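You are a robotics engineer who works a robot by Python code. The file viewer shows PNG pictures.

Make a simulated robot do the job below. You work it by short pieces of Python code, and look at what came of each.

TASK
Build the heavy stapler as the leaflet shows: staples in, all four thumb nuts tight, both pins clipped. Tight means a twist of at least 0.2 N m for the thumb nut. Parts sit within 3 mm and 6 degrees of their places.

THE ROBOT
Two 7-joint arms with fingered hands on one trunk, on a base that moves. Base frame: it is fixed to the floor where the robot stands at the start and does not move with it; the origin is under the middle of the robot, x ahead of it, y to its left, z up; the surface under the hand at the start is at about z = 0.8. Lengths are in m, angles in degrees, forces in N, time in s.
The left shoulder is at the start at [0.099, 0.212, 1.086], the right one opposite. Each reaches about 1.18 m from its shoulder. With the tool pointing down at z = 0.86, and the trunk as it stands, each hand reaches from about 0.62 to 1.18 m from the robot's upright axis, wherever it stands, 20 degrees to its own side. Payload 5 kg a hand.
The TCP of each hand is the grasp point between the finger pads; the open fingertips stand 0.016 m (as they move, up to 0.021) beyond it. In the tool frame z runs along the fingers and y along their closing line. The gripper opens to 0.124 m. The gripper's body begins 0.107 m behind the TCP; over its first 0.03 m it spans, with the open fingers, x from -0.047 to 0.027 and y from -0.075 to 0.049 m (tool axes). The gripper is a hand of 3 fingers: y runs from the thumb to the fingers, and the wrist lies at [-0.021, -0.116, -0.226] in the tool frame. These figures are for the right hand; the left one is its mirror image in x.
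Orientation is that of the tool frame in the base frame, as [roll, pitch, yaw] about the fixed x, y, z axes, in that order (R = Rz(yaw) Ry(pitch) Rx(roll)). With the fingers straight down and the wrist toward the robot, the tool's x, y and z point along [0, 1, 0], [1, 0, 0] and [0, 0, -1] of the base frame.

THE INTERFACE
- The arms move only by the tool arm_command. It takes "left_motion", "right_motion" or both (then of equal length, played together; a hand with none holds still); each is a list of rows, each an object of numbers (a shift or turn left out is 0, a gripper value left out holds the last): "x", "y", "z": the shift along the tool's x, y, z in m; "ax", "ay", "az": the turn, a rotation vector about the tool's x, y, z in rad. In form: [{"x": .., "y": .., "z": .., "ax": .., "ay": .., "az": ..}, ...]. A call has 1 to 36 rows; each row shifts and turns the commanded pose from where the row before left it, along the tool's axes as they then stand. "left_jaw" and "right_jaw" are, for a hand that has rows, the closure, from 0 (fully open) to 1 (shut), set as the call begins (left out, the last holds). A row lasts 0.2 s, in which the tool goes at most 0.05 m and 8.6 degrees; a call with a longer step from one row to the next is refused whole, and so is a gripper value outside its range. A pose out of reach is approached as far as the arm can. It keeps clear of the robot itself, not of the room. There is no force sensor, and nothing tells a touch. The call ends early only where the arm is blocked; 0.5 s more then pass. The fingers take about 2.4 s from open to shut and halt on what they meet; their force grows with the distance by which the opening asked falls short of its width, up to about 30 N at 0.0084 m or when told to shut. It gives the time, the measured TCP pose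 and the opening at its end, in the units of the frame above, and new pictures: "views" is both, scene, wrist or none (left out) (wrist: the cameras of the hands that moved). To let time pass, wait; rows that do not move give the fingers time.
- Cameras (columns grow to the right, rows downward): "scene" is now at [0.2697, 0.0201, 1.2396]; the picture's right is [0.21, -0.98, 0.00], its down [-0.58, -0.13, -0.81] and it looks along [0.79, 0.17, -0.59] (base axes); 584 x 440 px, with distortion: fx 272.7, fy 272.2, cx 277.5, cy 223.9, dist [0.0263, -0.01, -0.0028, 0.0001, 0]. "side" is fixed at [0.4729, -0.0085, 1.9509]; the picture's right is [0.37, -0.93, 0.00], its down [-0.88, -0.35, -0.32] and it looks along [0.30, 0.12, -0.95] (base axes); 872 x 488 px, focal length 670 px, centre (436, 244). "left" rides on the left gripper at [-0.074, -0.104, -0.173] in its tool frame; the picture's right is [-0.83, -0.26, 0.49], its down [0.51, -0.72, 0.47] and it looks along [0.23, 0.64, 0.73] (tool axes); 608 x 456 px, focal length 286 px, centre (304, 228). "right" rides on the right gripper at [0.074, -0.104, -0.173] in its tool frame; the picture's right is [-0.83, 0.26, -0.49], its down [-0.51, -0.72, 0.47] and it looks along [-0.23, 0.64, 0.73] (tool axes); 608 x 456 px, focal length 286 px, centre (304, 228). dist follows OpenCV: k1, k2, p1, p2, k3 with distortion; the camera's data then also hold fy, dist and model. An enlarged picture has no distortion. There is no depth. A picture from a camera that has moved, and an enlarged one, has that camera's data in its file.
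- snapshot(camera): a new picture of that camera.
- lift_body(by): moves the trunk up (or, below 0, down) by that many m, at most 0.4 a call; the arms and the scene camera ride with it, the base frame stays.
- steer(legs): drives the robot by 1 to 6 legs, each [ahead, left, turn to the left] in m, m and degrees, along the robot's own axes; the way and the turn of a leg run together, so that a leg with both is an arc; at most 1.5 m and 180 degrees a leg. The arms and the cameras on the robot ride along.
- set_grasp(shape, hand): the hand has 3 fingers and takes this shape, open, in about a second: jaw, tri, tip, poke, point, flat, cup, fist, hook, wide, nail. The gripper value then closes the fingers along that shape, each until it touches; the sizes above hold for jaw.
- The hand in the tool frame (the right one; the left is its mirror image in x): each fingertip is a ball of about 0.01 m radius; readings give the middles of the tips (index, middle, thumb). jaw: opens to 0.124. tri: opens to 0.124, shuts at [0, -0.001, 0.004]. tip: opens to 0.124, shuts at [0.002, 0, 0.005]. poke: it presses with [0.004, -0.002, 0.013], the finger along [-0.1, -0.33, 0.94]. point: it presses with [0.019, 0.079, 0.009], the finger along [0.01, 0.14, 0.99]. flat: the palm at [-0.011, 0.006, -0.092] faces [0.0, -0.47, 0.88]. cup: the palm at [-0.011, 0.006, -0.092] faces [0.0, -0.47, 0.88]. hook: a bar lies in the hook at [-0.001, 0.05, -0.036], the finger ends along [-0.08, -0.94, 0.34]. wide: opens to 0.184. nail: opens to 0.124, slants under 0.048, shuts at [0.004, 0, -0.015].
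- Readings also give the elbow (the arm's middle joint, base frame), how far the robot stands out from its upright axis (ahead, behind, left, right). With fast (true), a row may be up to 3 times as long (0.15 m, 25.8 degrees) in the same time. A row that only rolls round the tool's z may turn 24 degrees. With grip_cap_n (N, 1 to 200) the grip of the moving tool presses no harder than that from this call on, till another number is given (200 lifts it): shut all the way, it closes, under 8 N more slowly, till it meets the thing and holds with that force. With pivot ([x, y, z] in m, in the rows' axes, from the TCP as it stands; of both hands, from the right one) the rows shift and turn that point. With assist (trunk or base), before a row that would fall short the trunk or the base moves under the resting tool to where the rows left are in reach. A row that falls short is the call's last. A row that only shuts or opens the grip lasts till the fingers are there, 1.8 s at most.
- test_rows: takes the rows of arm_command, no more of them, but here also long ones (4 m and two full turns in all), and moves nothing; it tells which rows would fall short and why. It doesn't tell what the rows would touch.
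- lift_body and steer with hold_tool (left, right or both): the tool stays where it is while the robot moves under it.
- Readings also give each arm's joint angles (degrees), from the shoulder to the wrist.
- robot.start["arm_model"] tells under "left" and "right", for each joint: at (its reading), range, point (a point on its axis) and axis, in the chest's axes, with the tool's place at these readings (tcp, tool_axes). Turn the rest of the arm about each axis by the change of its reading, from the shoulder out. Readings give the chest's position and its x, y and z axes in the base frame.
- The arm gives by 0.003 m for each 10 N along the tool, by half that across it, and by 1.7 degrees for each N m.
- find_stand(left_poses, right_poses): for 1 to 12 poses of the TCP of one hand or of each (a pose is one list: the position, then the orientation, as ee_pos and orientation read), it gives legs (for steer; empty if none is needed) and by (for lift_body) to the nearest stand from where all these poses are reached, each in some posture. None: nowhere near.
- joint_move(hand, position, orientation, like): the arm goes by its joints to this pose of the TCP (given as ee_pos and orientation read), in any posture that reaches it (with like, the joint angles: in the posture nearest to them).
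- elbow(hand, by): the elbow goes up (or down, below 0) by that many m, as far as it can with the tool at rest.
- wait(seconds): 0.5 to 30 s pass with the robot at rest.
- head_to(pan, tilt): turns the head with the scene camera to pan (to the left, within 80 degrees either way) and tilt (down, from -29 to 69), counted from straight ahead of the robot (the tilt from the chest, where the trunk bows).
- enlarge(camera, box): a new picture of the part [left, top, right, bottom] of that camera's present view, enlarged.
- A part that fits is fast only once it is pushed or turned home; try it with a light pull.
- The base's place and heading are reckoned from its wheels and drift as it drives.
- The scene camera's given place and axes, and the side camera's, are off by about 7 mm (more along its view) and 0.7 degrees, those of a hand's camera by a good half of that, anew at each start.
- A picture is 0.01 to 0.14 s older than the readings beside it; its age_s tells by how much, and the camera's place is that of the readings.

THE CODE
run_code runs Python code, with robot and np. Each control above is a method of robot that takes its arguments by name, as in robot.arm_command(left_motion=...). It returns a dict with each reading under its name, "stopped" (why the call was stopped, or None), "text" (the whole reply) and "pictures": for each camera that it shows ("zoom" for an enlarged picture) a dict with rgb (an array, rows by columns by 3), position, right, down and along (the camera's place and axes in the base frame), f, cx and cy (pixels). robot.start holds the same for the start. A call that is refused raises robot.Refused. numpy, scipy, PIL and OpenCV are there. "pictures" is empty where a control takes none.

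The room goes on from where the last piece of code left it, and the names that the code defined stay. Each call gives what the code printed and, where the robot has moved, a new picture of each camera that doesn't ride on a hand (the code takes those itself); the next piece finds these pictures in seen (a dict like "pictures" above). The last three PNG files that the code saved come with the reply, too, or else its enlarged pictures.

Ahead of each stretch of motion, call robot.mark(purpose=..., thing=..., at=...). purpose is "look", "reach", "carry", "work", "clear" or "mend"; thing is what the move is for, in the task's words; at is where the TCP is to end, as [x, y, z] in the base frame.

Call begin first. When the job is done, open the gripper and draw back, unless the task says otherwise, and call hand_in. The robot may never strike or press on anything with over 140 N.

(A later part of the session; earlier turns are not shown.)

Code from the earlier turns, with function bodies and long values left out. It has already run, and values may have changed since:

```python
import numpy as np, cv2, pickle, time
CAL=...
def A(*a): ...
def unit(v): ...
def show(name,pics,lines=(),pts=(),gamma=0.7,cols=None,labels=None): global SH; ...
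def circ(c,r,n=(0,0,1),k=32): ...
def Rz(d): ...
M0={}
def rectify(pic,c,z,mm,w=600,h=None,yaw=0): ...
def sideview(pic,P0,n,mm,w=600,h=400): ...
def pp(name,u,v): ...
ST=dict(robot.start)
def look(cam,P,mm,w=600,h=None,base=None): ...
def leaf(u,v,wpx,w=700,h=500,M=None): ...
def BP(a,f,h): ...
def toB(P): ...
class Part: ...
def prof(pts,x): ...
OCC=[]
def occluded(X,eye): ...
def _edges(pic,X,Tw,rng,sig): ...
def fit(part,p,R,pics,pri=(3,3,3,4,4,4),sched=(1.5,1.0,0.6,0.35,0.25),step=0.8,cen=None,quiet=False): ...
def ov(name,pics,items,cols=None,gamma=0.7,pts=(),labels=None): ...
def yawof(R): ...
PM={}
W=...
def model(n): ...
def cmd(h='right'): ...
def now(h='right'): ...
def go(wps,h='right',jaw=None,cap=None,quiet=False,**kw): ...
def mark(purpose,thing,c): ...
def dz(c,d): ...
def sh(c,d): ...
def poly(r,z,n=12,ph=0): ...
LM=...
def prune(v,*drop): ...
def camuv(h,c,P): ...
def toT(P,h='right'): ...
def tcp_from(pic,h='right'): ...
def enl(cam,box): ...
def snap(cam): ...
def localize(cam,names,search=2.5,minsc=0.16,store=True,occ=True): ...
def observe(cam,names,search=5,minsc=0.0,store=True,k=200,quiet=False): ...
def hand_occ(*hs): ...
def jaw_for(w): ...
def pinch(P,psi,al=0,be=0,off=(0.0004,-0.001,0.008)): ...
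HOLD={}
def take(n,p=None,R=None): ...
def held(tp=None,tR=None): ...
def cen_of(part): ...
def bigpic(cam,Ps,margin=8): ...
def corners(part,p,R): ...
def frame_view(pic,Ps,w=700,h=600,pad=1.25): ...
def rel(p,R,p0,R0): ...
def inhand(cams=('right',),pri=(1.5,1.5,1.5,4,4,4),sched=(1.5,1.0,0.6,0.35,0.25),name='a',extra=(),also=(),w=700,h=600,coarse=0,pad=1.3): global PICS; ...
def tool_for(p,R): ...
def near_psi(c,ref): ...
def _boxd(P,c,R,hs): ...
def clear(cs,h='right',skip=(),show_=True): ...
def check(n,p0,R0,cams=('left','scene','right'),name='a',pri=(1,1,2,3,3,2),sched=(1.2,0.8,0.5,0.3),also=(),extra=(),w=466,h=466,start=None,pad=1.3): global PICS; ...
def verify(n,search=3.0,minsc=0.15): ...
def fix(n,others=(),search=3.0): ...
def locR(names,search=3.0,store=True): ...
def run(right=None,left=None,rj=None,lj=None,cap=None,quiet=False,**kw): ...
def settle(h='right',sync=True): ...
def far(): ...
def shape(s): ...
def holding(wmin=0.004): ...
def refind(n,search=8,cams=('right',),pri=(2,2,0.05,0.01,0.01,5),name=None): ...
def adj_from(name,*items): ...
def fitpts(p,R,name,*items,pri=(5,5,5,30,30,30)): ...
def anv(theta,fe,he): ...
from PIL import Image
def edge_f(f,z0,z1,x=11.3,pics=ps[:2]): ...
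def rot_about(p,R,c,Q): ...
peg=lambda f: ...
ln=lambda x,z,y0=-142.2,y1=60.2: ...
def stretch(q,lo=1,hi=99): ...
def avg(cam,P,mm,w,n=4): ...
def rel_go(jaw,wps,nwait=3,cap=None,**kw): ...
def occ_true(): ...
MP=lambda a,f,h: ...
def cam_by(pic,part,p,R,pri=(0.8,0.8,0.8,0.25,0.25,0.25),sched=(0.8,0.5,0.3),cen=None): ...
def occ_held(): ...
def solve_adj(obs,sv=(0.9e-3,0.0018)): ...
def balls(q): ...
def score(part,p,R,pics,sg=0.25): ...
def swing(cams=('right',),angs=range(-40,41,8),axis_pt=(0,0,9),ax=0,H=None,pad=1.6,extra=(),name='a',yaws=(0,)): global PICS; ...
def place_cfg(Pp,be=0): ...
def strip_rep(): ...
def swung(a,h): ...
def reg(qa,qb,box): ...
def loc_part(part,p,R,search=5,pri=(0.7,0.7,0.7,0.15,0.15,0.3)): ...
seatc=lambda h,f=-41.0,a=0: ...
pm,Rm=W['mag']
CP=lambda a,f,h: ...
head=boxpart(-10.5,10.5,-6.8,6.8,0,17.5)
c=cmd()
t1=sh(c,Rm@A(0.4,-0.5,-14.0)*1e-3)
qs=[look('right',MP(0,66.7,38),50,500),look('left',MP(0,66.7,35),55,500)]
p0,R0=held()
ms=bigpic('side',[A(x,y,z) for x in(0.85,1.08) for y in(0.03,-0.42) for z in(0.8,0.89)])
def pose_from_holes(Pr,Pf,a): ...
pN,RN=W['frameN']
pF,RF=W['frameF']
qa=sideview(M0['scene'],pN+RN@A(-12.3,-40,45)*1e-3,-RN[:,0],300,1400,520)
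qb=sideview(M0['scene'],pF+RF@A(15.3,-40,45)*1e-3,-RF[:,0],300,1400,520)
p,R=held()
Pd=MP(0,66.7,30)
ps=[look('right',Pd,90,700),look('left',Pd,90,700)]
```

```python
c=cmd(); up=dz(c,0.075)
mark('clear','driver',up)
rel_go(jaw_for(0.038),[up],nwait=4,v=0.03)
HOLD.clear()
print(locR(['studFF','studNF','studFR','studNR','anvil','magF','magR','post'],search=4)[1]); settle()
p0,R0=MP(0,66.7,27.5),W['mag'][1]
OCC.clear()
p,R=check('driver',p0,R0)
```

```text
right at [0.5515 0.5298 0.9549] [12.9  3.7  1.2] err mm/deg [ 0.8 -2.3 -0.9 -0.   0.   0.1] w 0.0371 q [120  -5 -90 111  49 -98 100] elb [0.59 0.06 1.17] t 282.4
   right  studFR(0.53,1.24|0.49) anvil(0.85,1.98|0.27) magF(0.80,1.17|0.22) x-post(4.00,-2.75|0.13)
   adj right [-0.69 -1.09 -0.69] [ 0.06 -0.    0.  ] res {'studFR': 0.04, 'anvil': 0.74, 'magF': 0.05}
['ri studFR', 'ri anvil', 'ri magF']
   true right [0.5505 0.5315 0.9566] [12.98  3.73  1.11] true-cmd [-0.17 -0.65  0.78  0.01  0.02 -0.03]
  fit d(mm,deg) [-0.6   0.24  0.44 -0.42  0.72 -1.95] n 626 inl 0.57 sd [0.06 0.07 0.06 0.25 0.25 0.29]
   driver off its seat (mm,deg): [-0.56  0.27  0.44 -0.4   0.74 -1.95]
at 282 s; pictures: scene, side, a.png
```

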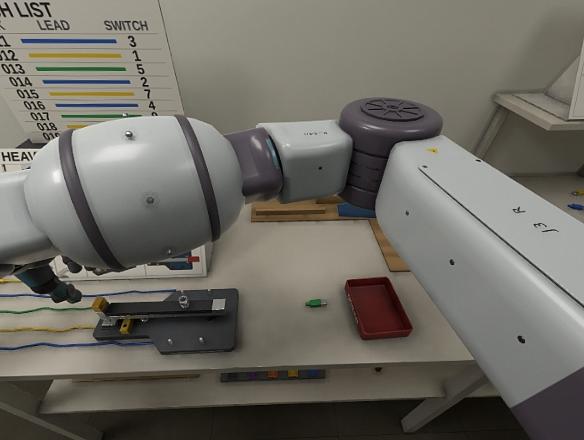

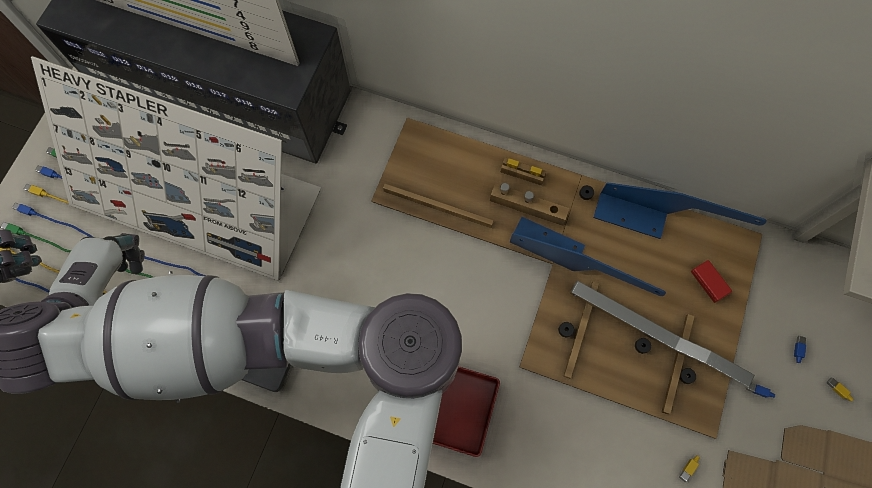

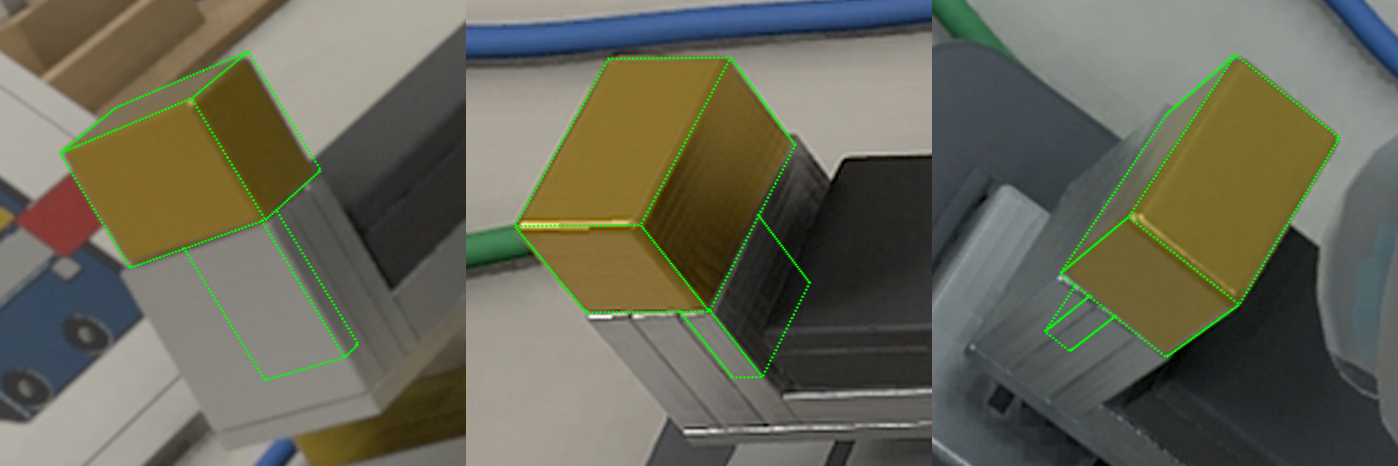

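```python
W['driver']=(p,R)
def im_of(q): return q.rgb if hasattr(q,'rgb') else q
ims=[im_of(leaf(u,v,225,560,640)) for u,v in [(363,570),(582,570),(800,570)]]
Image.fromarray(np.hstack(ims)).save('a.png')
ims=[im_of(leaf(u,v,225,560,640)) for u,v in [(1018,570),(1238,570),(145,850)]]
Image.fromarray(np.hstack(ims)).save('b.png')
Image.fromarray(im_of(leaf(800,850,1100,1700,500))).save('c.png')
```

```text
at 282 s; pictures: a.png, b.png, c.png
```

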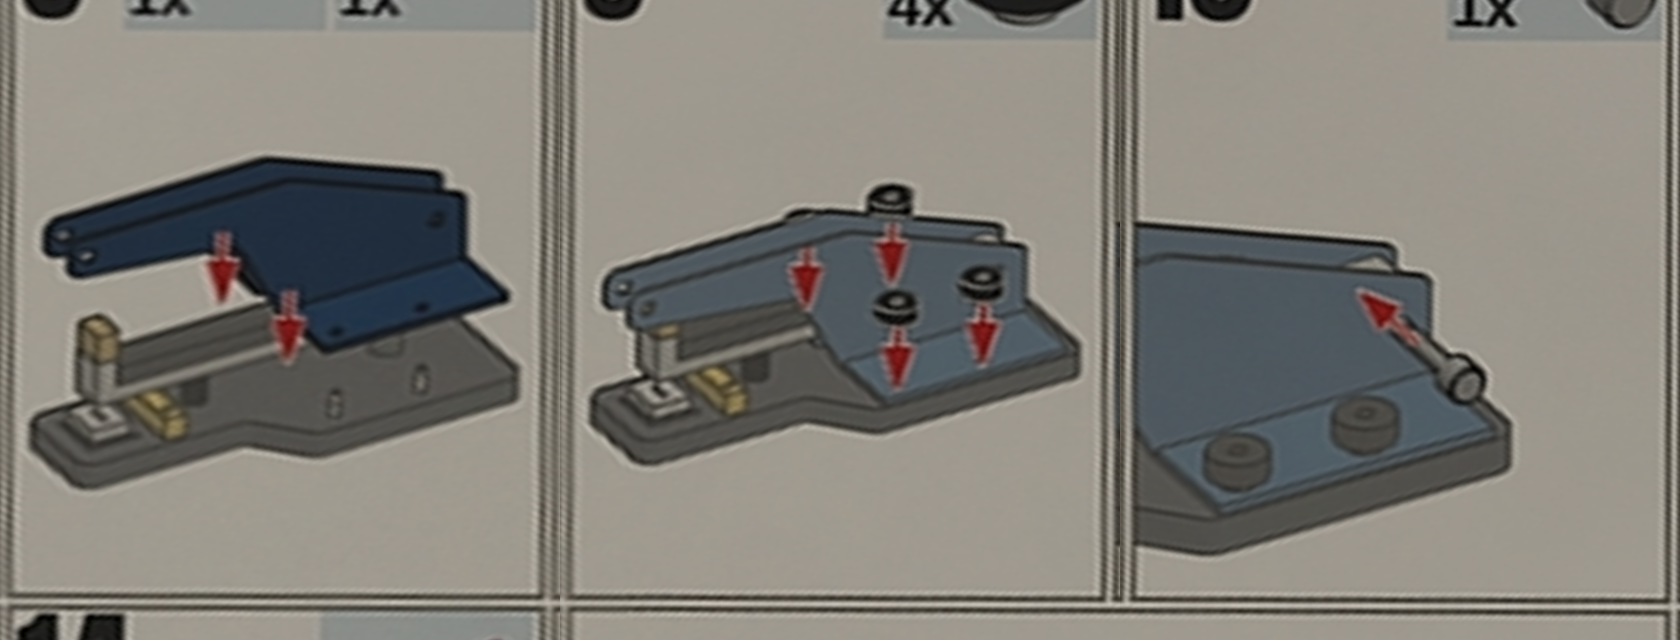

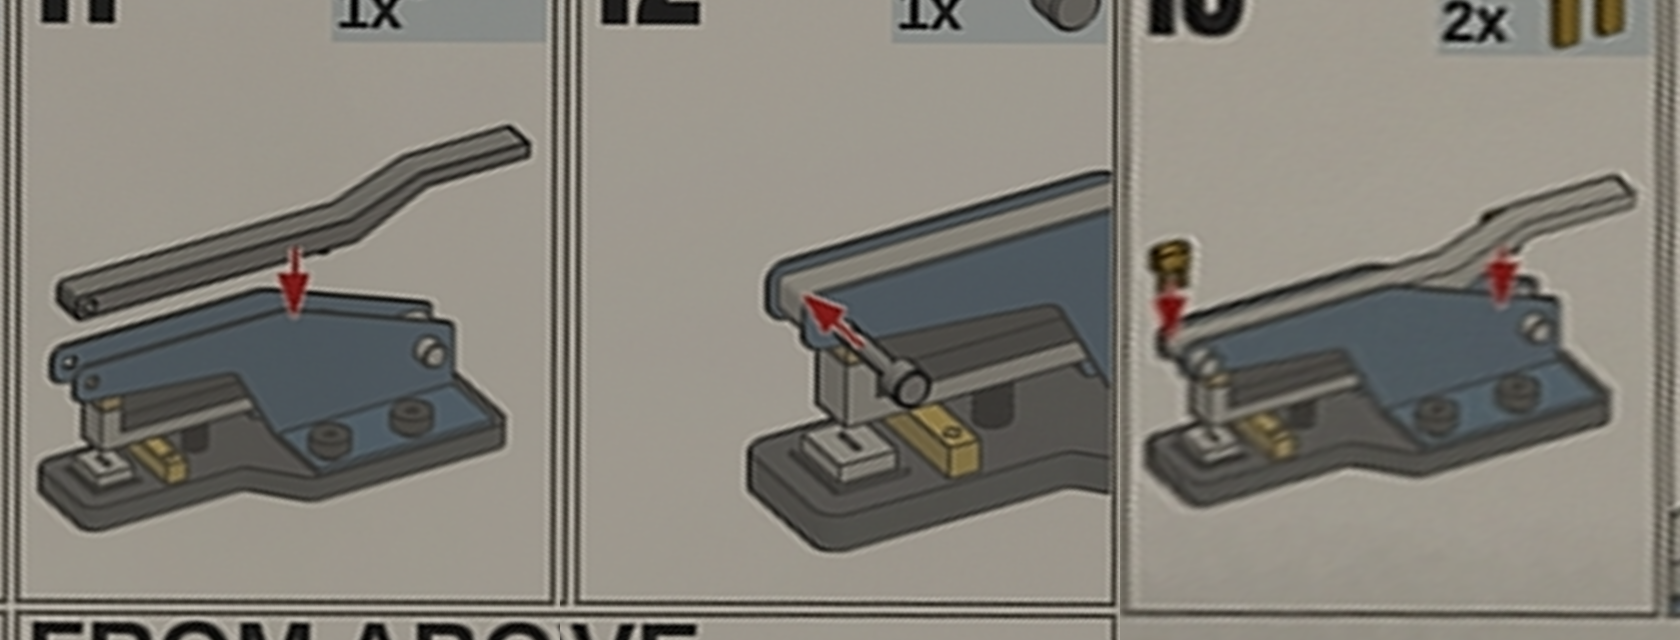

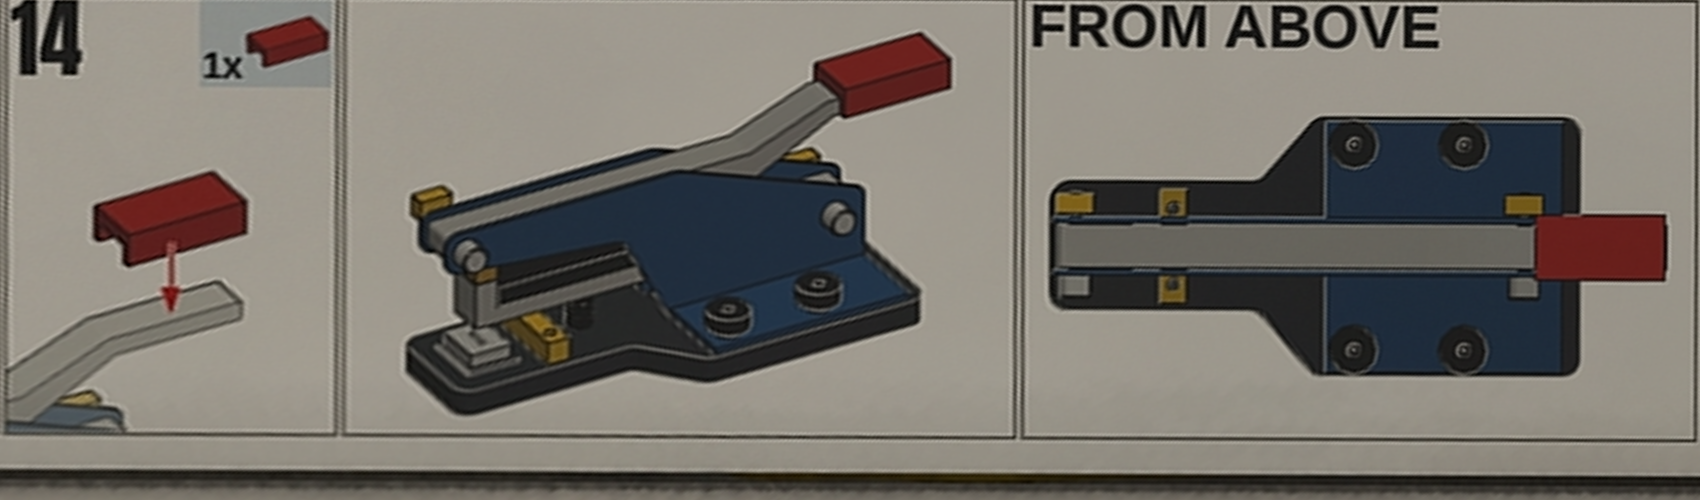

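```python
print(type(M0), list(M0) if isinstance(M0,dict) else len(M0))
def framepart(s,prof_=None,ai=12.3,ao=15.3,af=66,f0=-174.5,f1=-49.5,t=4):
    pr=prof_ or [(-174.5,0),(-174.5,45),(-54,90),(96,90),(96,66),(-19,56),(-48.5,0),(-174.5,0)]
    L=[prof(pr,s*ai),prof(pr[:-1],s*ao)]
    a0,a1=sorted((s*ao,s*af))
    L+= [np.array([[s*ao,f0,z],[s*af,f0,z],[s*af,f1,z],[s*ao,f1,z]]) for z in (0,t)]
    L+= [circ(A(s*54,f,t),3.5) for f in (-65,-123)]
    L+= [circ(A(s*a,f,h),4.35,(1,0,0)) for f,h in ((-154.3,34.8),(83.5,78)) for a in (ai,ao)]
    b0,b1=sorted((s*ai,s*ao))
    S=[(a0,a1,f0,f1,0,t)]
    # plate as slabs
    from matplotlib.path import Path
    return L,S,(b0,b1),pr
def slabs(pr,b0,b1,step=2.0):
    pr=np.array(pr,float); S=[]
    for f in np.arange(pr[:,0].min(),pr[:,0].max()-0.01,step):
        zs=[]
        for ff in (f+0.01,min(f+step,pr[:,0].max())-0.01):
            z=[]
            for (fa,za),(fb,zb) in zip(pr[:-1],pr[1:]):
                if (fa-ff)*(fb-ff)<0: z.append(za+(zb-za)*(ff-fa)/(fb-fa))
            zs.append((min(z),max(z)))
        S.append((b0,b1,f-0.13,min(f+step,pr[:,0].max())+0.13,max(zs[0][0],zs[1][0]),min(zs[0][1],zs[1][1])))
    return S
def framepart(s,pr=None,ai=12.3,ao=15.3,af=66,f0=-174.5,f1=-49.5,t=4,holes=((-154.3,34.8),(83.5,78)),rh=3.5):
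    pr=pr or [(-174.5,0),(-174.5,45),(-54,90),(96,90),(96,66),(-19,56),(-48.5,0),(-174.5,0)]
    L=[prof(pr,s*ai),prof(pr[:-1],s*ao)]
    a0,a1=sorted((s*ao,s*af))
    L+= [np.array([[s*ao,f0,z],[s*af,f0,z],[s*af,f1,z],[s*ao,f1,z]]) for z in (0,t)]
    L+= [circ(A(s*54,f,t),rh) for f in (-65,-123)]
    L+= [circ(A(s*a,f,h),4.35,(1,0,0)) for f,h in holes for a in (ai,ao)]
    b0,b1=sorted((s*ai,s*ao))
    return Part(L,[(a0,a1,f0,f1,0,t)]+slabs(pr,b0,b1,4))
print(W['frameN'],W['frameF'])
PM['frameN']=framepart(-1); PM['frameF']=framepart(1)
print(model('strip1') is PM['strip'])
try: print(model('frameN') is PM['frameN'])
except Exception as e: print('ERR',e)
OCC.clear()
for n,nm in (('frameN','a'),('frameF','b')):
    p,R=W[n]; cs=corners(PM[n],p,R)
    pics=[frame_view(M0[k],cs,800,600,1.05) for k in M0]
    ov(nm,pics,[(PM[n],p,R)],cols=2)
```

```text
<class 'dict'> ['side', 'scene', 'left', 'right']
(array([ 0.8642, -0.1663,  0.7998]), array([[-0.9971, -0.0767,  0.    ],
       [ 0.0767, -0.9971,  0.    ],
       [ 0.    ,  0.    ,  1.    ]])) (array([ 1.0647, -0.2913,  0.7998]), array([[-0.9989,  0.047 ,  0.    ],
       [-0.047 , -0.9989,  0.    ],
       [ 0.    ,  0.    ,  1.    ]]))
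True
True
at 282 s; pictures: a.png, b.png
```

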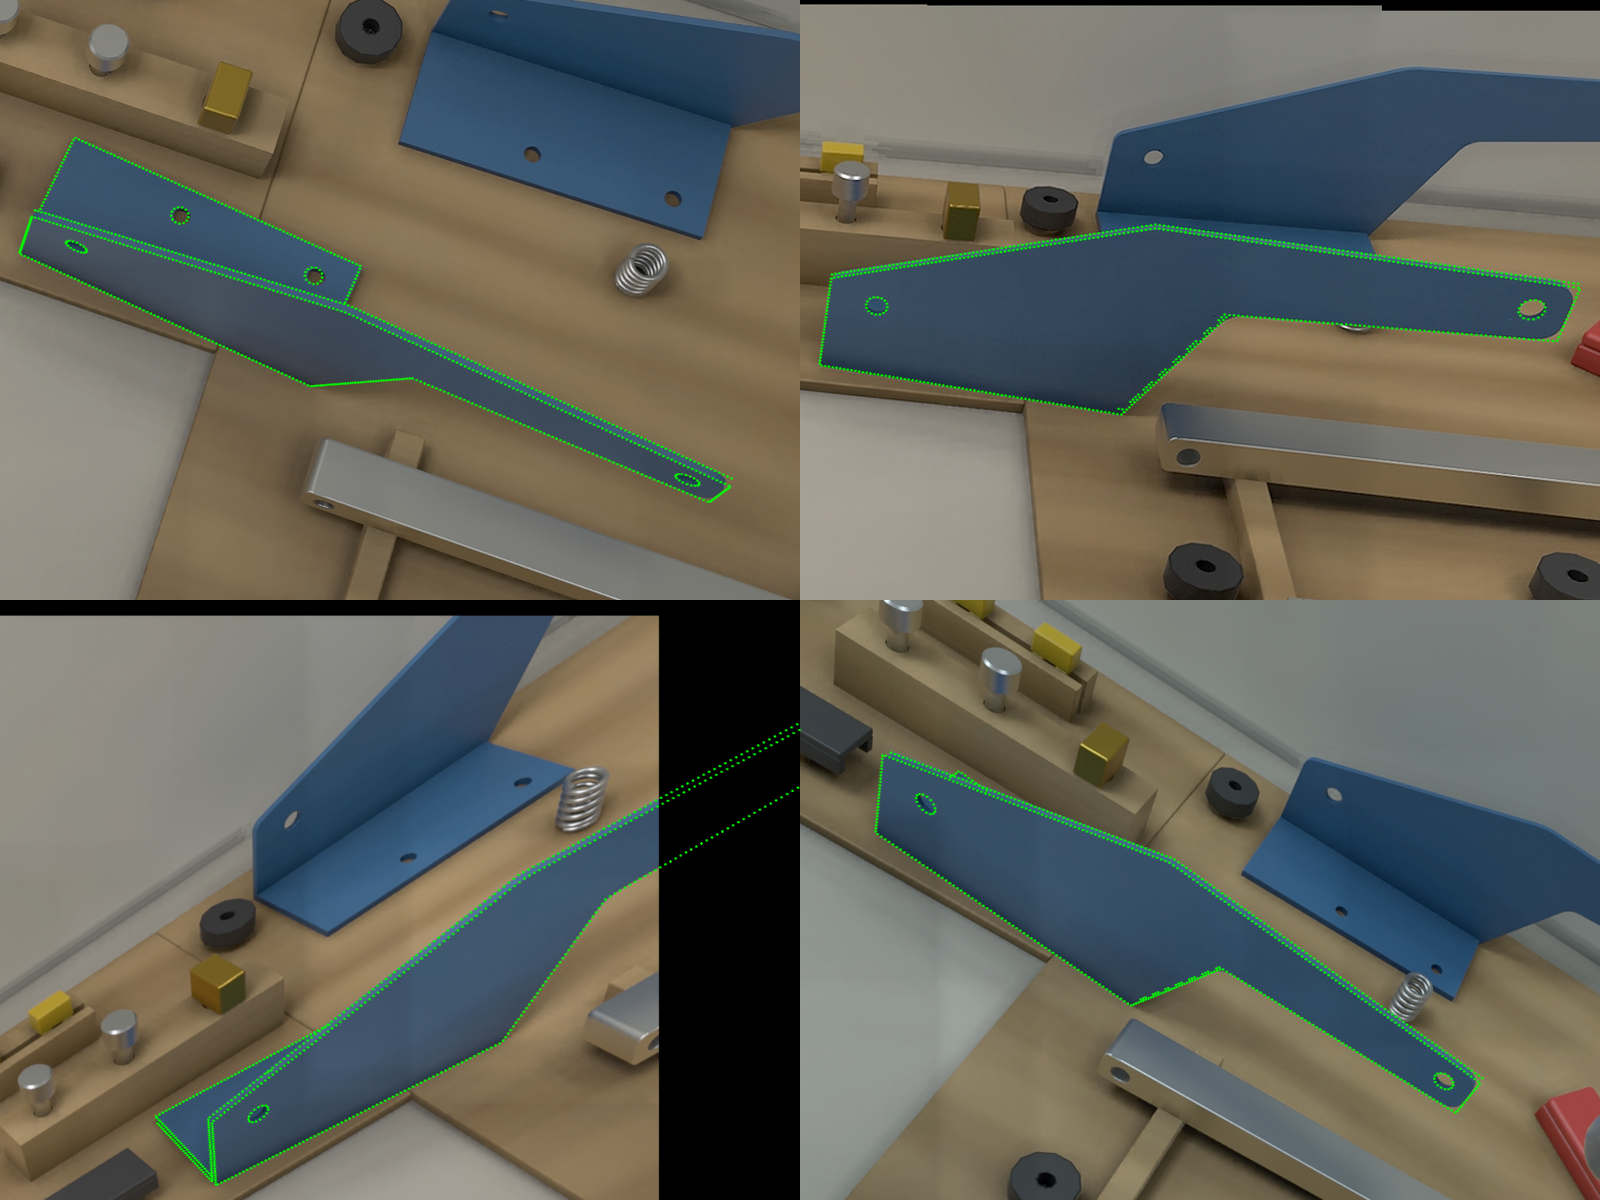

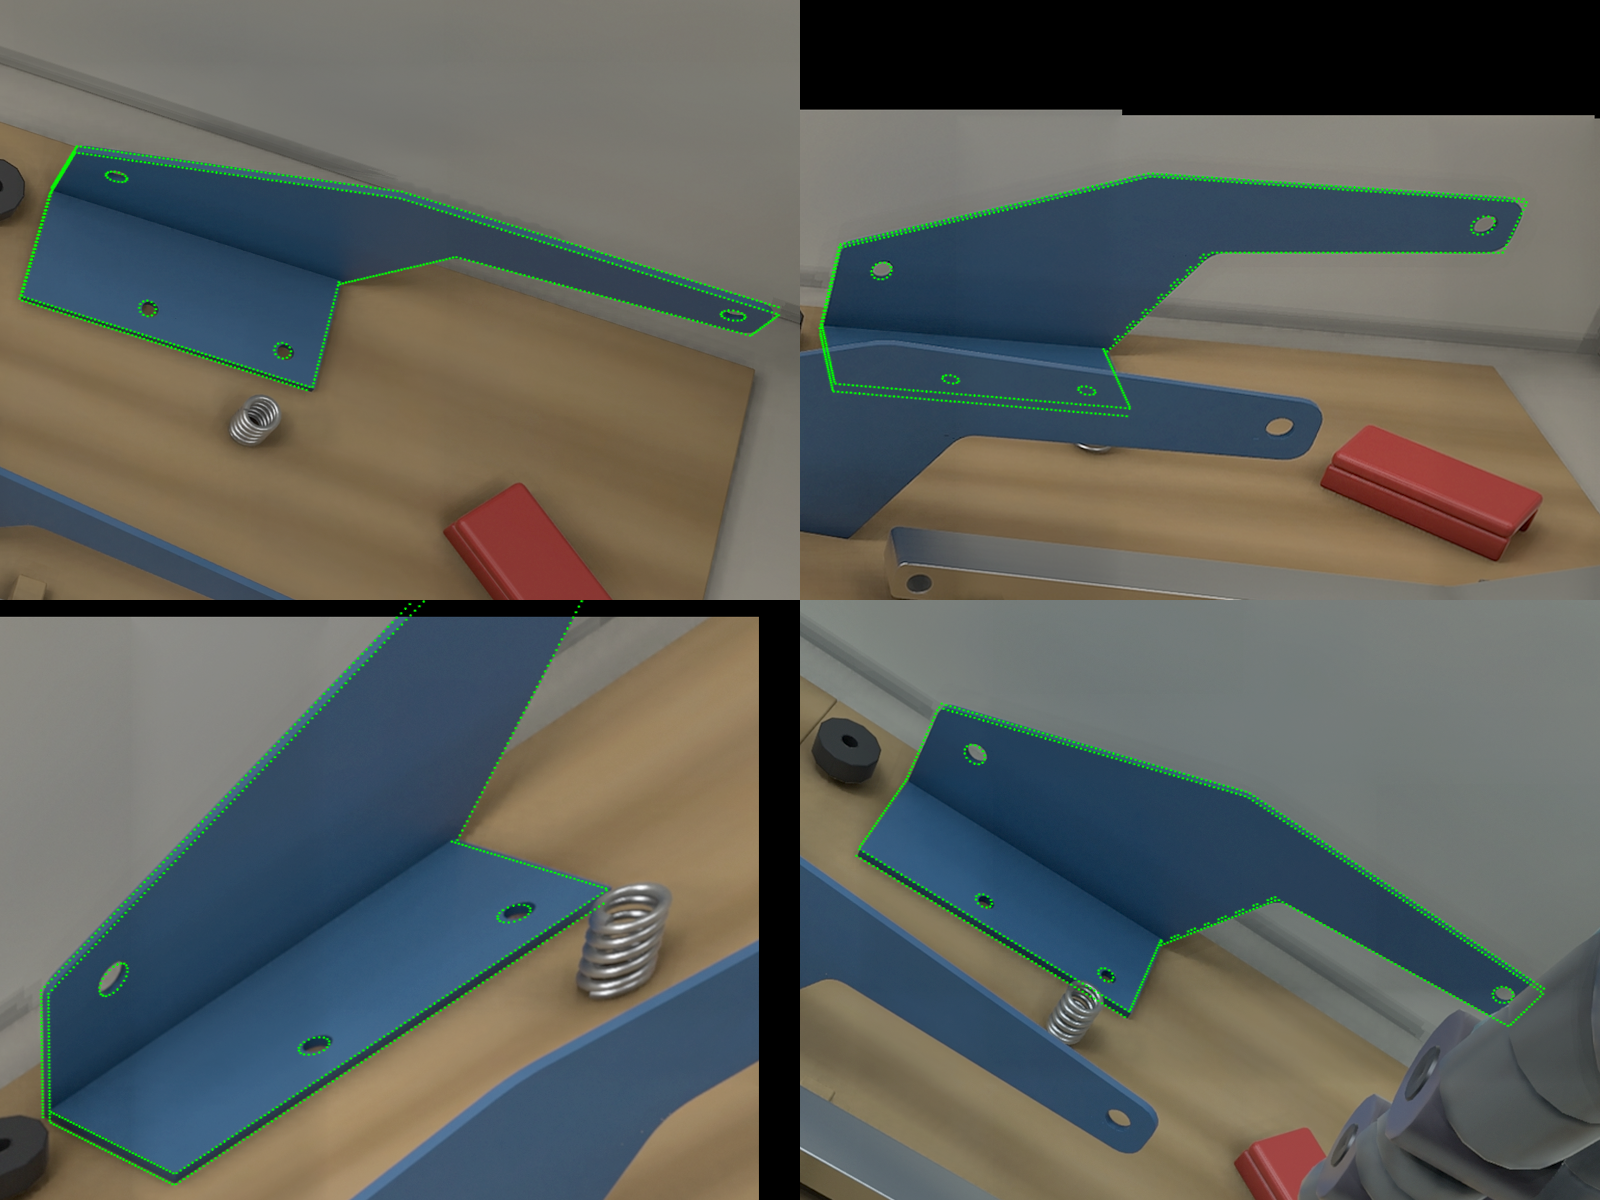

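```python
src='''
def vis_mask(part,P,eye):
    D=eye-P; D/=np.linalg.norm(D,axis=1)[:,None]; vis=np.ones(len(P),bool)
    for b in part.S:
        lo=A(b[0],b[2],b[4])+0.12; hi=A(b[1],b[3],b[5])-0.12
        with np.errstate(divide='ignore',invalid='ignore'):
            t1=(lo-P)/D; t2=(hi-P)/D
        tn=np.minimum(t1,t2).max(1); tf=np.maximum(t1,t2).min(1); vis&=~((tf>tn)&(tf>0))
    for (c,r,z0,z1,ax) in part.C:
        c=np.asarray(c,float); ax=np.asarray(ax,float)
        for t in np.arange(0.5,40,0.7):
            Q=P+D*t-c; z=Q@ax; rr=np.linalg.norm(Q-np.outer(z,ax),axis=1); vis&=~((z>z0+0.15)&(z<z1-0.15)&(rr<r-0.2))
    return vis
def fitshape(build,par,sig,pics,sched=(0.8,0.5,0.3,0.25),step=1.0,camsig=(0.4,0.05),quiet=False):
    """build(par)-> list of (part,p,R); par,sig dicts. Each picture gets a small own camera correction."""
    keys=list(sig); x=np.zeros(len(keys)+6*len(pics)); pri=np.r_[[sig[k] for k in keys],np.tile([camsig[0]]*3+[camsig[1]]*3,len(pics))]
    def P_(x): d=dict(par); d.update({k:par[k]+x[i] for i,k in enumerate(keys)}); return d
    def verts(items): return np.concatenate([np.concatenate(pt.L)*1e-3@R.T+p for pt,p,R in items])
    def cal(x,j): e=x[len(keys)+6*j:len(keys)+6*j+6]; return CAL[pics[j].cam]+np.r_[e[:3]*1e-3,np.radians(e[3:])]
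    adj0=[q.adj.copy() for q in pics]
    for sg in sched:
        items=build(P_(x)); V=verts(items); I=[];Fr=[]; k0=0
        for pt,p,R in items:
            for l in pt.L:
                seg=np.linalg.norm(np.diff(l,axis=0),axis=1); cs=np.r_[0,np.cumsum(seg)]; st=step*(0.4 if len(l)>20 else 1)
                n=max(2,int(cs[-1]/st)); t=(np.arange(n)+0.5)/n*cs[-1]; i=np.minimum(np.searchsorted(cs,t)-1,len(seg)-1)
                I.append(k0+i); Fr.append((t-cs[i])/seg[i]); k0+=len(l)
        I=np.concatenate(I); Fr=np.concatenate(Fr)[:,None]; X=V[I]*(1-Fr)+V[I+1]*Fr; Tn=V[I+1]-V[I]; Tn/=np.linalg.norm(Tn,axis=1)[:,None]; D=[]
        for j,pic in enumerate(pics):
            pic.adj=adj0[j]+cal(x,j)-CAL[pic.cam]; eye=pic.pose()[0]; v=~occluded(X,eye)
            for pt,p,R in items: v&=vis_mask(pt,(X-p)@R*1e3,(eye-p)@R*1e3)
            q,n,mm,w=_edges(pic,X[v],Tn[v],max(2.5*sg,0.8),sg); k=w>0; D.append((np.where(v)[0][k],q[k],n[k],mm[k],w[k])); pic.adj=adj0[j]
        def dist(x):
            V=verts(build(P_(x))); X=V[I]*(1-Fr)+V[I+1]*Fr
            return np.concatenate([((pics[j].proj(X[i],cal(x,j))-q)*n).sum(1)*mm for j,(i,q,n,mm,w) in enumerate(D)])
        Wt=np.concatenate([d[4] for d in D]); r0=dist(x); J=np.array([(dist(x+e*1e-2)-r0)/1e-2 for e in np.eye(len(x))]).T
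        for it in range(6):
            w=Wt/(1+(r0/(0.5*sg))**2)/(0.5**2); Hh=J.T@(J*w[:,None])+np.diag(1/pri**2); x=x-np.linalg.solve(Hh,J.T@(w*r0)+x/pri**2); r0=dist(x)
    sd=np.sqrt(np.diag(np.linalg.inv(Hh))); out=P_(x)
    if not quiet:
        print('  n',len(r0),'inl %.2f'%np.mean(np.abs(r0)<0.2),{k:'%.2f~%.2f'%(out[k],sd[i]) for i,k in enumerate(keys)}); print('  cams',np.round(x[len(keys):].reshape(-1,6),2).tolist())
    return out,[adj0[j]+cal(x,j)-CAL[pics[j].cam] for j in range(len(pics))]
def trimmed(pr,tr):
    out=[]
    for i in range(len(pr)-1):
        a,b=A(*pr[i]),A(*pr[i+1]); u=unit(b-a); out.append([a+u*tr[i],b-u*tr[i+1]])
    return out
def framepart(s,d):
    pr=[(d['fr'],0),(d['fr'],d['hr']),(d['fa'],d['ht']),(d['fn'],d['ht']),(d['fn'],d['hn']),(d['fk'],d['hk']),(d['fb'],0),(d['fr'],0)]; tr=[2,5,4,8,8,6,2,2]
    ai,ao,af,f0,f1,t=[d[k] for k in('ai','ao','af','f0','f1','t')]; sg=trimmed(pr,tr)
    L=[prof(q,s*ai) for q in sg]+[prof(q,s*ao) for q in sg[:-1]]
    a0,a1=sorted((s*ao,s*af))
    L+=[np.array([[s*ao,f0,z],[s*af,f0,z],[s*af,f1,z],[s*ao,f1,z]]) for z in (0,t)]
    L+=[circ(A(s*54,f,t),d['rh']) for f in (-65,-123)]
    L+=[circ(A(s*a,f,h),d['rp'],(1,0,0)) for f,h in ((d['f2'],d['h2']),(d['f3'],d['h3'])) for a in (ai,ao)]
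    b0,b1=sorted((s*ai,s*ao))
    return Part(L,[(a0,a1,f0,f1,0,t)]+slabs(pr,b0,b1,3))
'''
import inspect
src=src+'''
def slabs(pr,b0,b1,step=2.0):
    pr=np.array(pr,float); S=[]
    for f in np.arange(pr[:,0].min(),pr[:,0].max()-0.05,step):
        zs=[]
        for ff in (f+0.01,min(f+step,pr[:,0].max())-0.01):
            z=[za+(zb-za)*(ff-fa)/(fb-fa) for (fa,za),(fb,zb) in zip(pr[:-1],pr[1:]) if (fa-ff)*(fb-ff)<=0 and fa!=fb]
            zs.append((min(z),max(z)))
        S.append((b0,b1,f-0.13*(f>pr[:,0].min()),min(f+step+0.13,pr[:,0].max()),max(zs[0][0],zs[1][0]),min(zs[0][1],zs[1][1])))
    return S
'''
open('mylib13.py','w').write(src); exec(src)
FD=dict(fr=-174.5,hr=45,fa=-54,ht=90,fn=96,hn=66,fk=-19,hk=56,fb=-48.5,ai=12.3,ao=15.3,af=66,f0=-174.5,f1=-49.5,t=4,rh=3.5,rp=4.35,f2=-154.3,h2=34.8,f3=83.5,h3=78,xN=0,yN=0,tN=0,xF=0,yF=0,tF=0,z=0)
pN0,RN0=W['frameN']; pF0,RF0=W['frameF']
def buildF(d): return [(framepart(-1,d),pN0+A(d['xN'],d['yN'],d['z'])*1e-3,Rz(d['tN'])@RN0),(framepart(1,d),pF0+A(d['xF'],d['yF'],d['z'])*1e-3,Rz(d['tF'])@RF0)]
sig={k:1.0 for k in FD}; sig.update(tN=0.5,tF=0.5,z=0.2)
pics=[M0[k] for k in M0]; print([(q.cam,q.rgb.shape) for q in pics])
t0=time.time(); FD1,adjs=fitshape(buildF,FD,sig,pics,step=1.5); print(time.time()-t0)
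import copy
pp2=[]
for q,a in zip(pics,adjs): q2=copy.copy(q); q2.adj=a; pp2.append(q2)
it=buildF(FD1)
vs=[]
for j,(pt,p,R) in enumerate(it):
    s=(-1,1)[j]
    for q in (pp2[0],pp2[3] if j else pp2[1]):
        for P in (A(s*54,-65,4),A(s*54,-123,4),A(s*14,-154,35),A(s*14,83,78)): vs.append(q.around(p+R@P*1e-3,40,350))
ov('a',vs,it,cols=4)
```

```text
[('fixed', (1895, 3858, 3)), ('fixed', (1190, 3176, 3)), ('fixed', (2736, 1849, 3)), ('fixed', (2521, 2401, 3))]
  n 5601 inl 0.92 {'fr': '-175.23~0.08', 'hr': '45.86~0.07', 'fa': '-54.92~0.18', 'ht': '90.10~0.07', 'fn': '94.70~0.15', 'hn': '66.21~0.13', 'fk': '-19.80~0.14', 'hk': '56.14~0.11', 'fb': '-49.74~0.13', 'ai': '12.17~0.07', 'ao': '15.16~0.07', 'af': '66.08~0.07', 'f0': '-175.29~0.08', 'f1': '-49.68~0.08', 't': '3.64~0.06', 'rh': '3.37~0.04', 'rp': '4.26~0.04', 'f2': '-155.28~0.09', 'h2': '35.08~0.09', 'f3': '82.61~0.12', 'h3': '78.32~0.12', 'xN': '-0.15~0.32', 'yN': '-0.50~0.30', 'tN': '-0.01~0.03', 'xF': '-0.37~0.36', 'yF': '-1.04~0.35', 'tF': '-0.17~0.03', 'z': '-0.04~0.18'}
  cams [[-0.12, 0.16, -0.02, 0.01, -0.02, 0.02], [0.11, -0.07, 0.35, 0.01, -0.03, 0.02], [-0.16, 0.12, -0.29, -0.02, -0.02, 0.02], [0.01, -0.24, -0.01, -0.02, -0.05, 0.01]]
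2.9375970363616943
at 282 s; pictures: a.png
```

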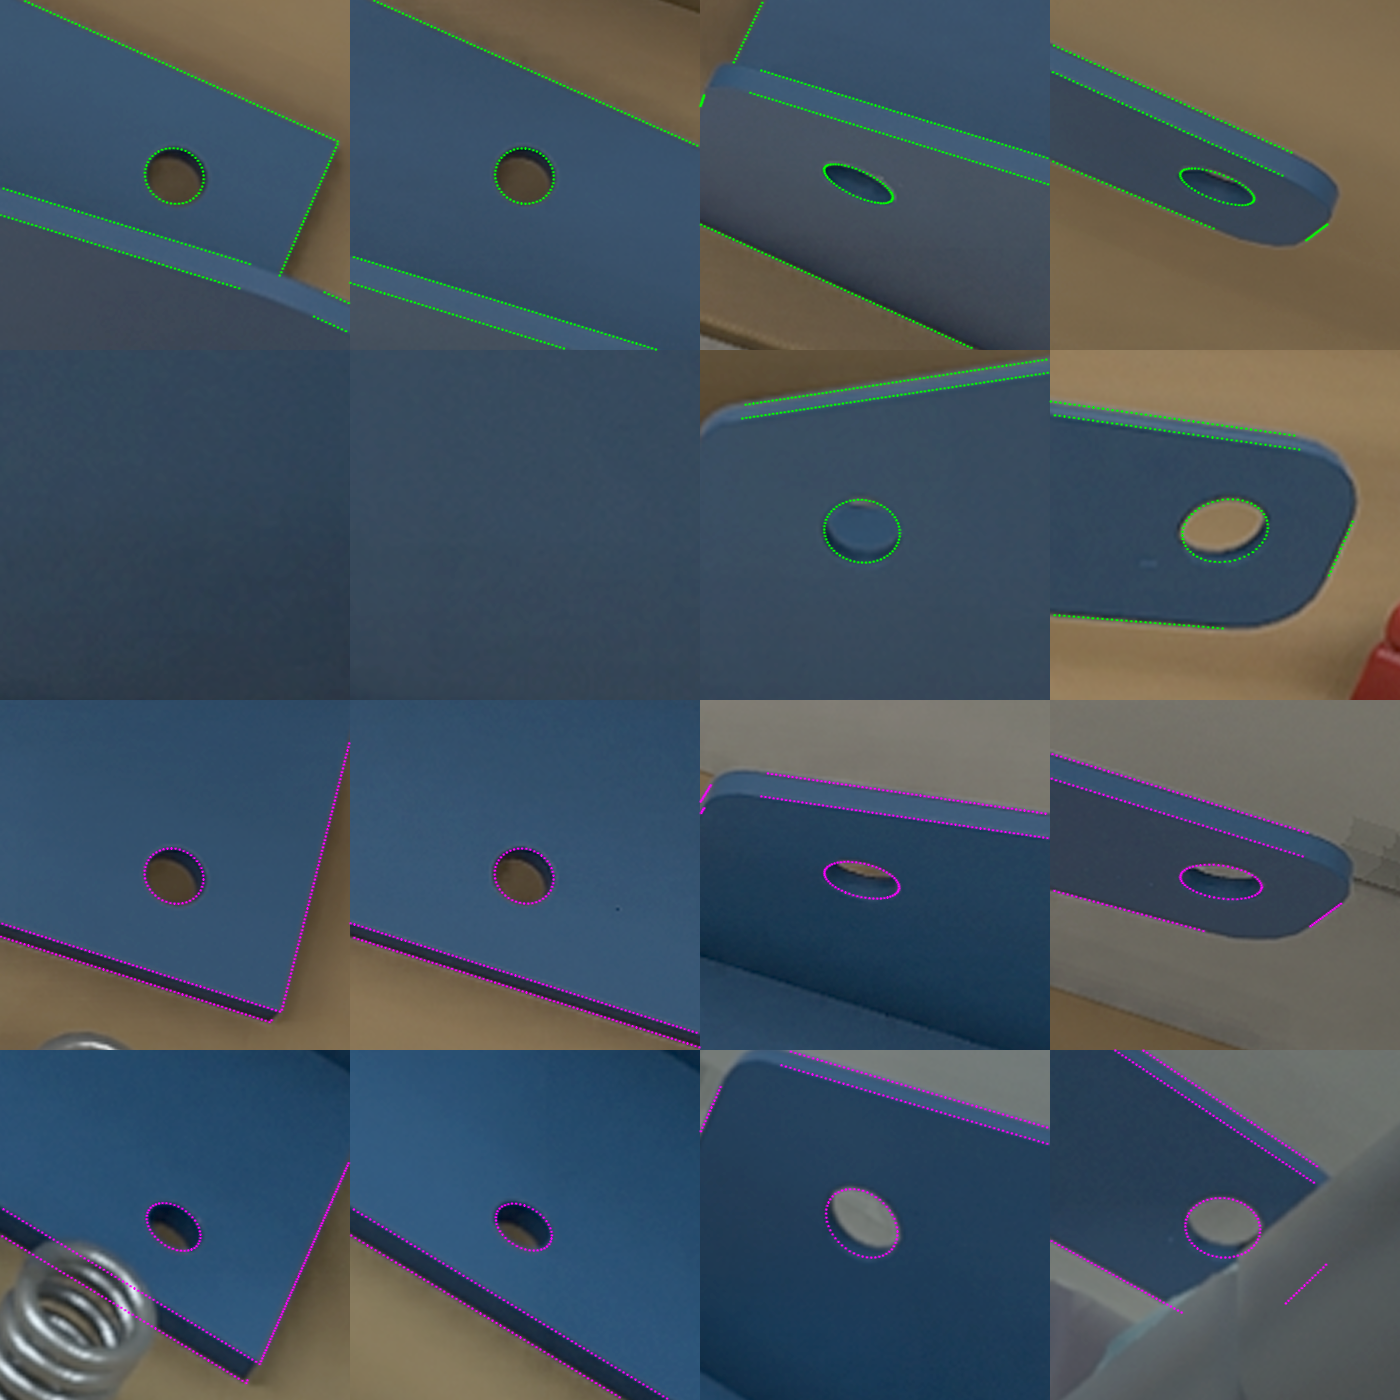

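```python
FD=FD1; it=buildF(FD)
PM['frameN'],PM['frameF']=it[0][0],it[1][0]; W['frameN']=it[0][1:]; W['frameF']=it[1][1:]
print(W['frameN'][0],yawof(W['frameN'][1]),W['frameF'][0],yawof(W['frameF'][1]))
print(PM['stud'].C,[ (l.min(0),l.max(0)) for l in PM['stud'].L])
vs=[look('scene',BP(-54,-65,8),30,400),look('scene',BP(-54,-123,8),30,400),look('left',BP(-54,-65,8),30,400),look('right',BP(54,-123,8),30,400)]
show('a',vs)
q=bigpic('side',np.r_[corners(PM['frameN'],*W['frameN']),corners(PM['frameF'],*W['frameF'])])
OCC.clear()
for n in ('frameN','frameF'): fit(PM[n],*W[n],[q],pri=(2,2,0.01,0.01,0.01,1),sched=(1,0.5,0.3),cen=(0,-60,40))
ov('b',[frame_view(q,np.r_[corners(PM['frameN'],*W['frameN']),corners(PM['frameF'],*W['frameF'])],1400,900,1.1)],[(PM[n],*W[n]) for n in ('frameN','frameF')])
```

```text
[ 0.8641 -0.1668  0.7998] 175.593785973824 [ 1.0643 -0.2923  0.7998] -177.47440381253017
[(array([0., 0., 0.]), 3, 0, 15, array([0., 0., 1.]))] [(array([-2.2, -2.2, 15.8]), array([ 2.2,  2.2, 15.8])), (array([-3., -3.,  0.]), array([3., 3., 0.]))]
  fit d(mm,deg) [ 0.23  0.3  -0.   -0.    0.    0.06] n 1384 inl 0.95 sd [0.02 0.05 0.01 0.01 0.01 0.01]
  fit d(mm,deg) [ 0.25  0.73 -0.    0.   -0.    0.06] n 1535 inl 0.94 sd [0.02 0.04 0.01 0.01 0.01 0.01]
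at 282 s; pictures: a.png, b.png
```

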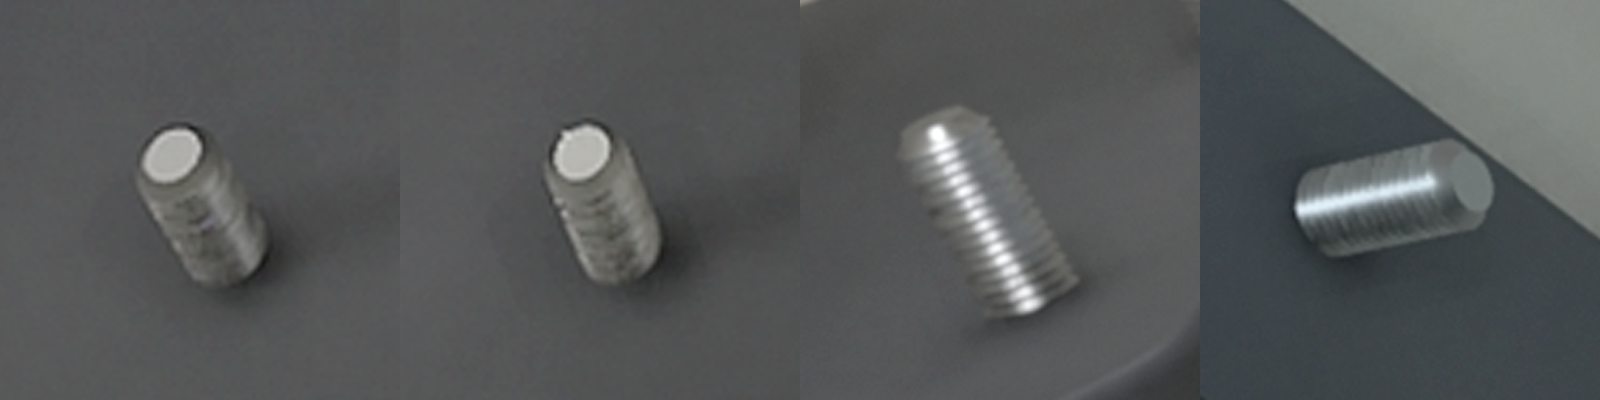

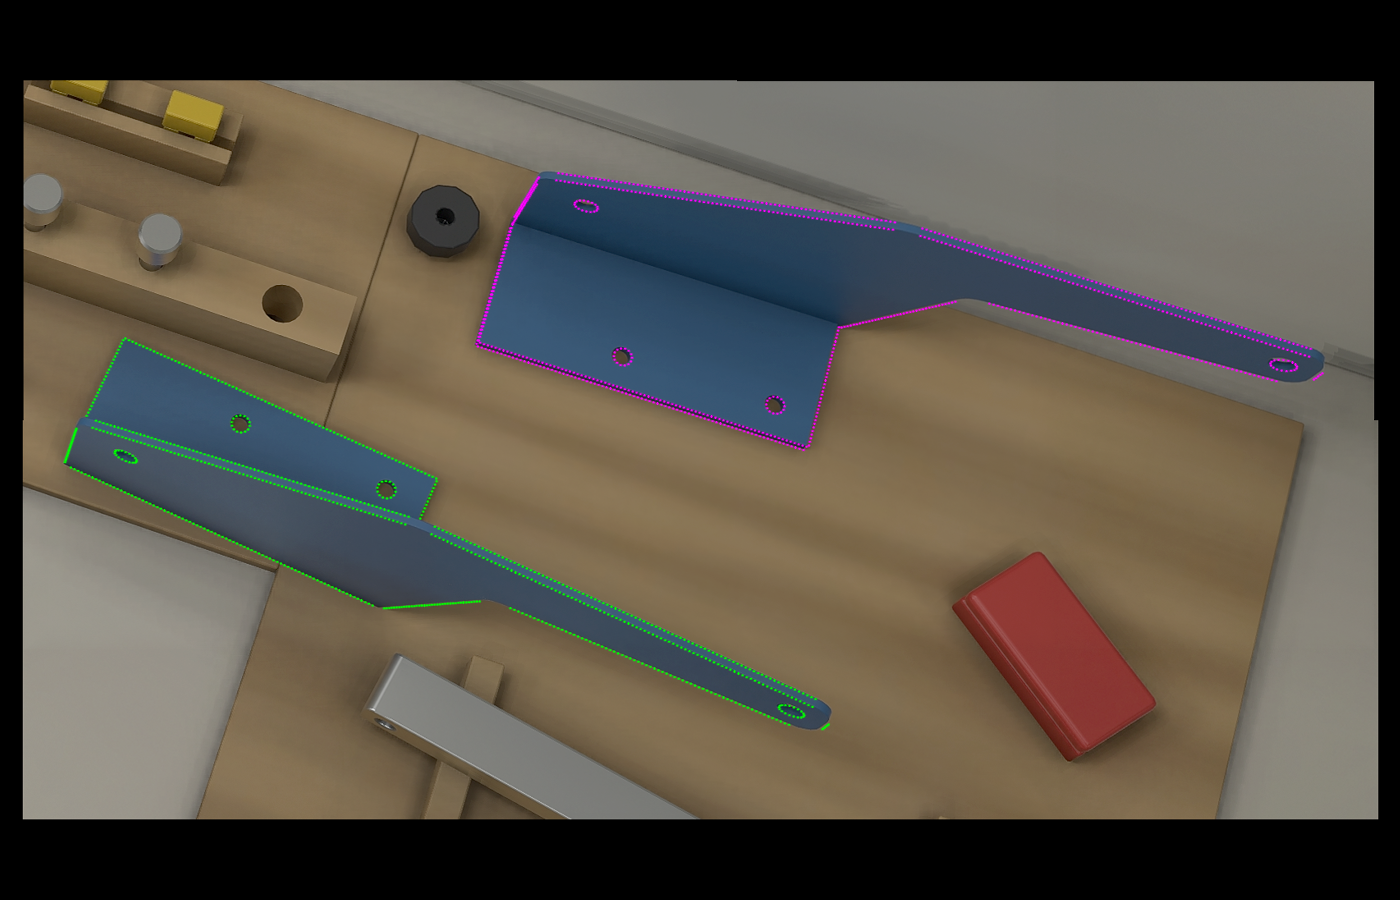

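```python
vs=[M0[k].around(A(1.09,-0.25,0.82),420,800,600) for k in ('side','scene','right')]
vs.append(snap('side').around(A(1.09,-0.45,0.82),700,800,600))
show('a',vs,cols=2,gamma=0.8)
```

```text
at 282 s; pictures: a.png
```

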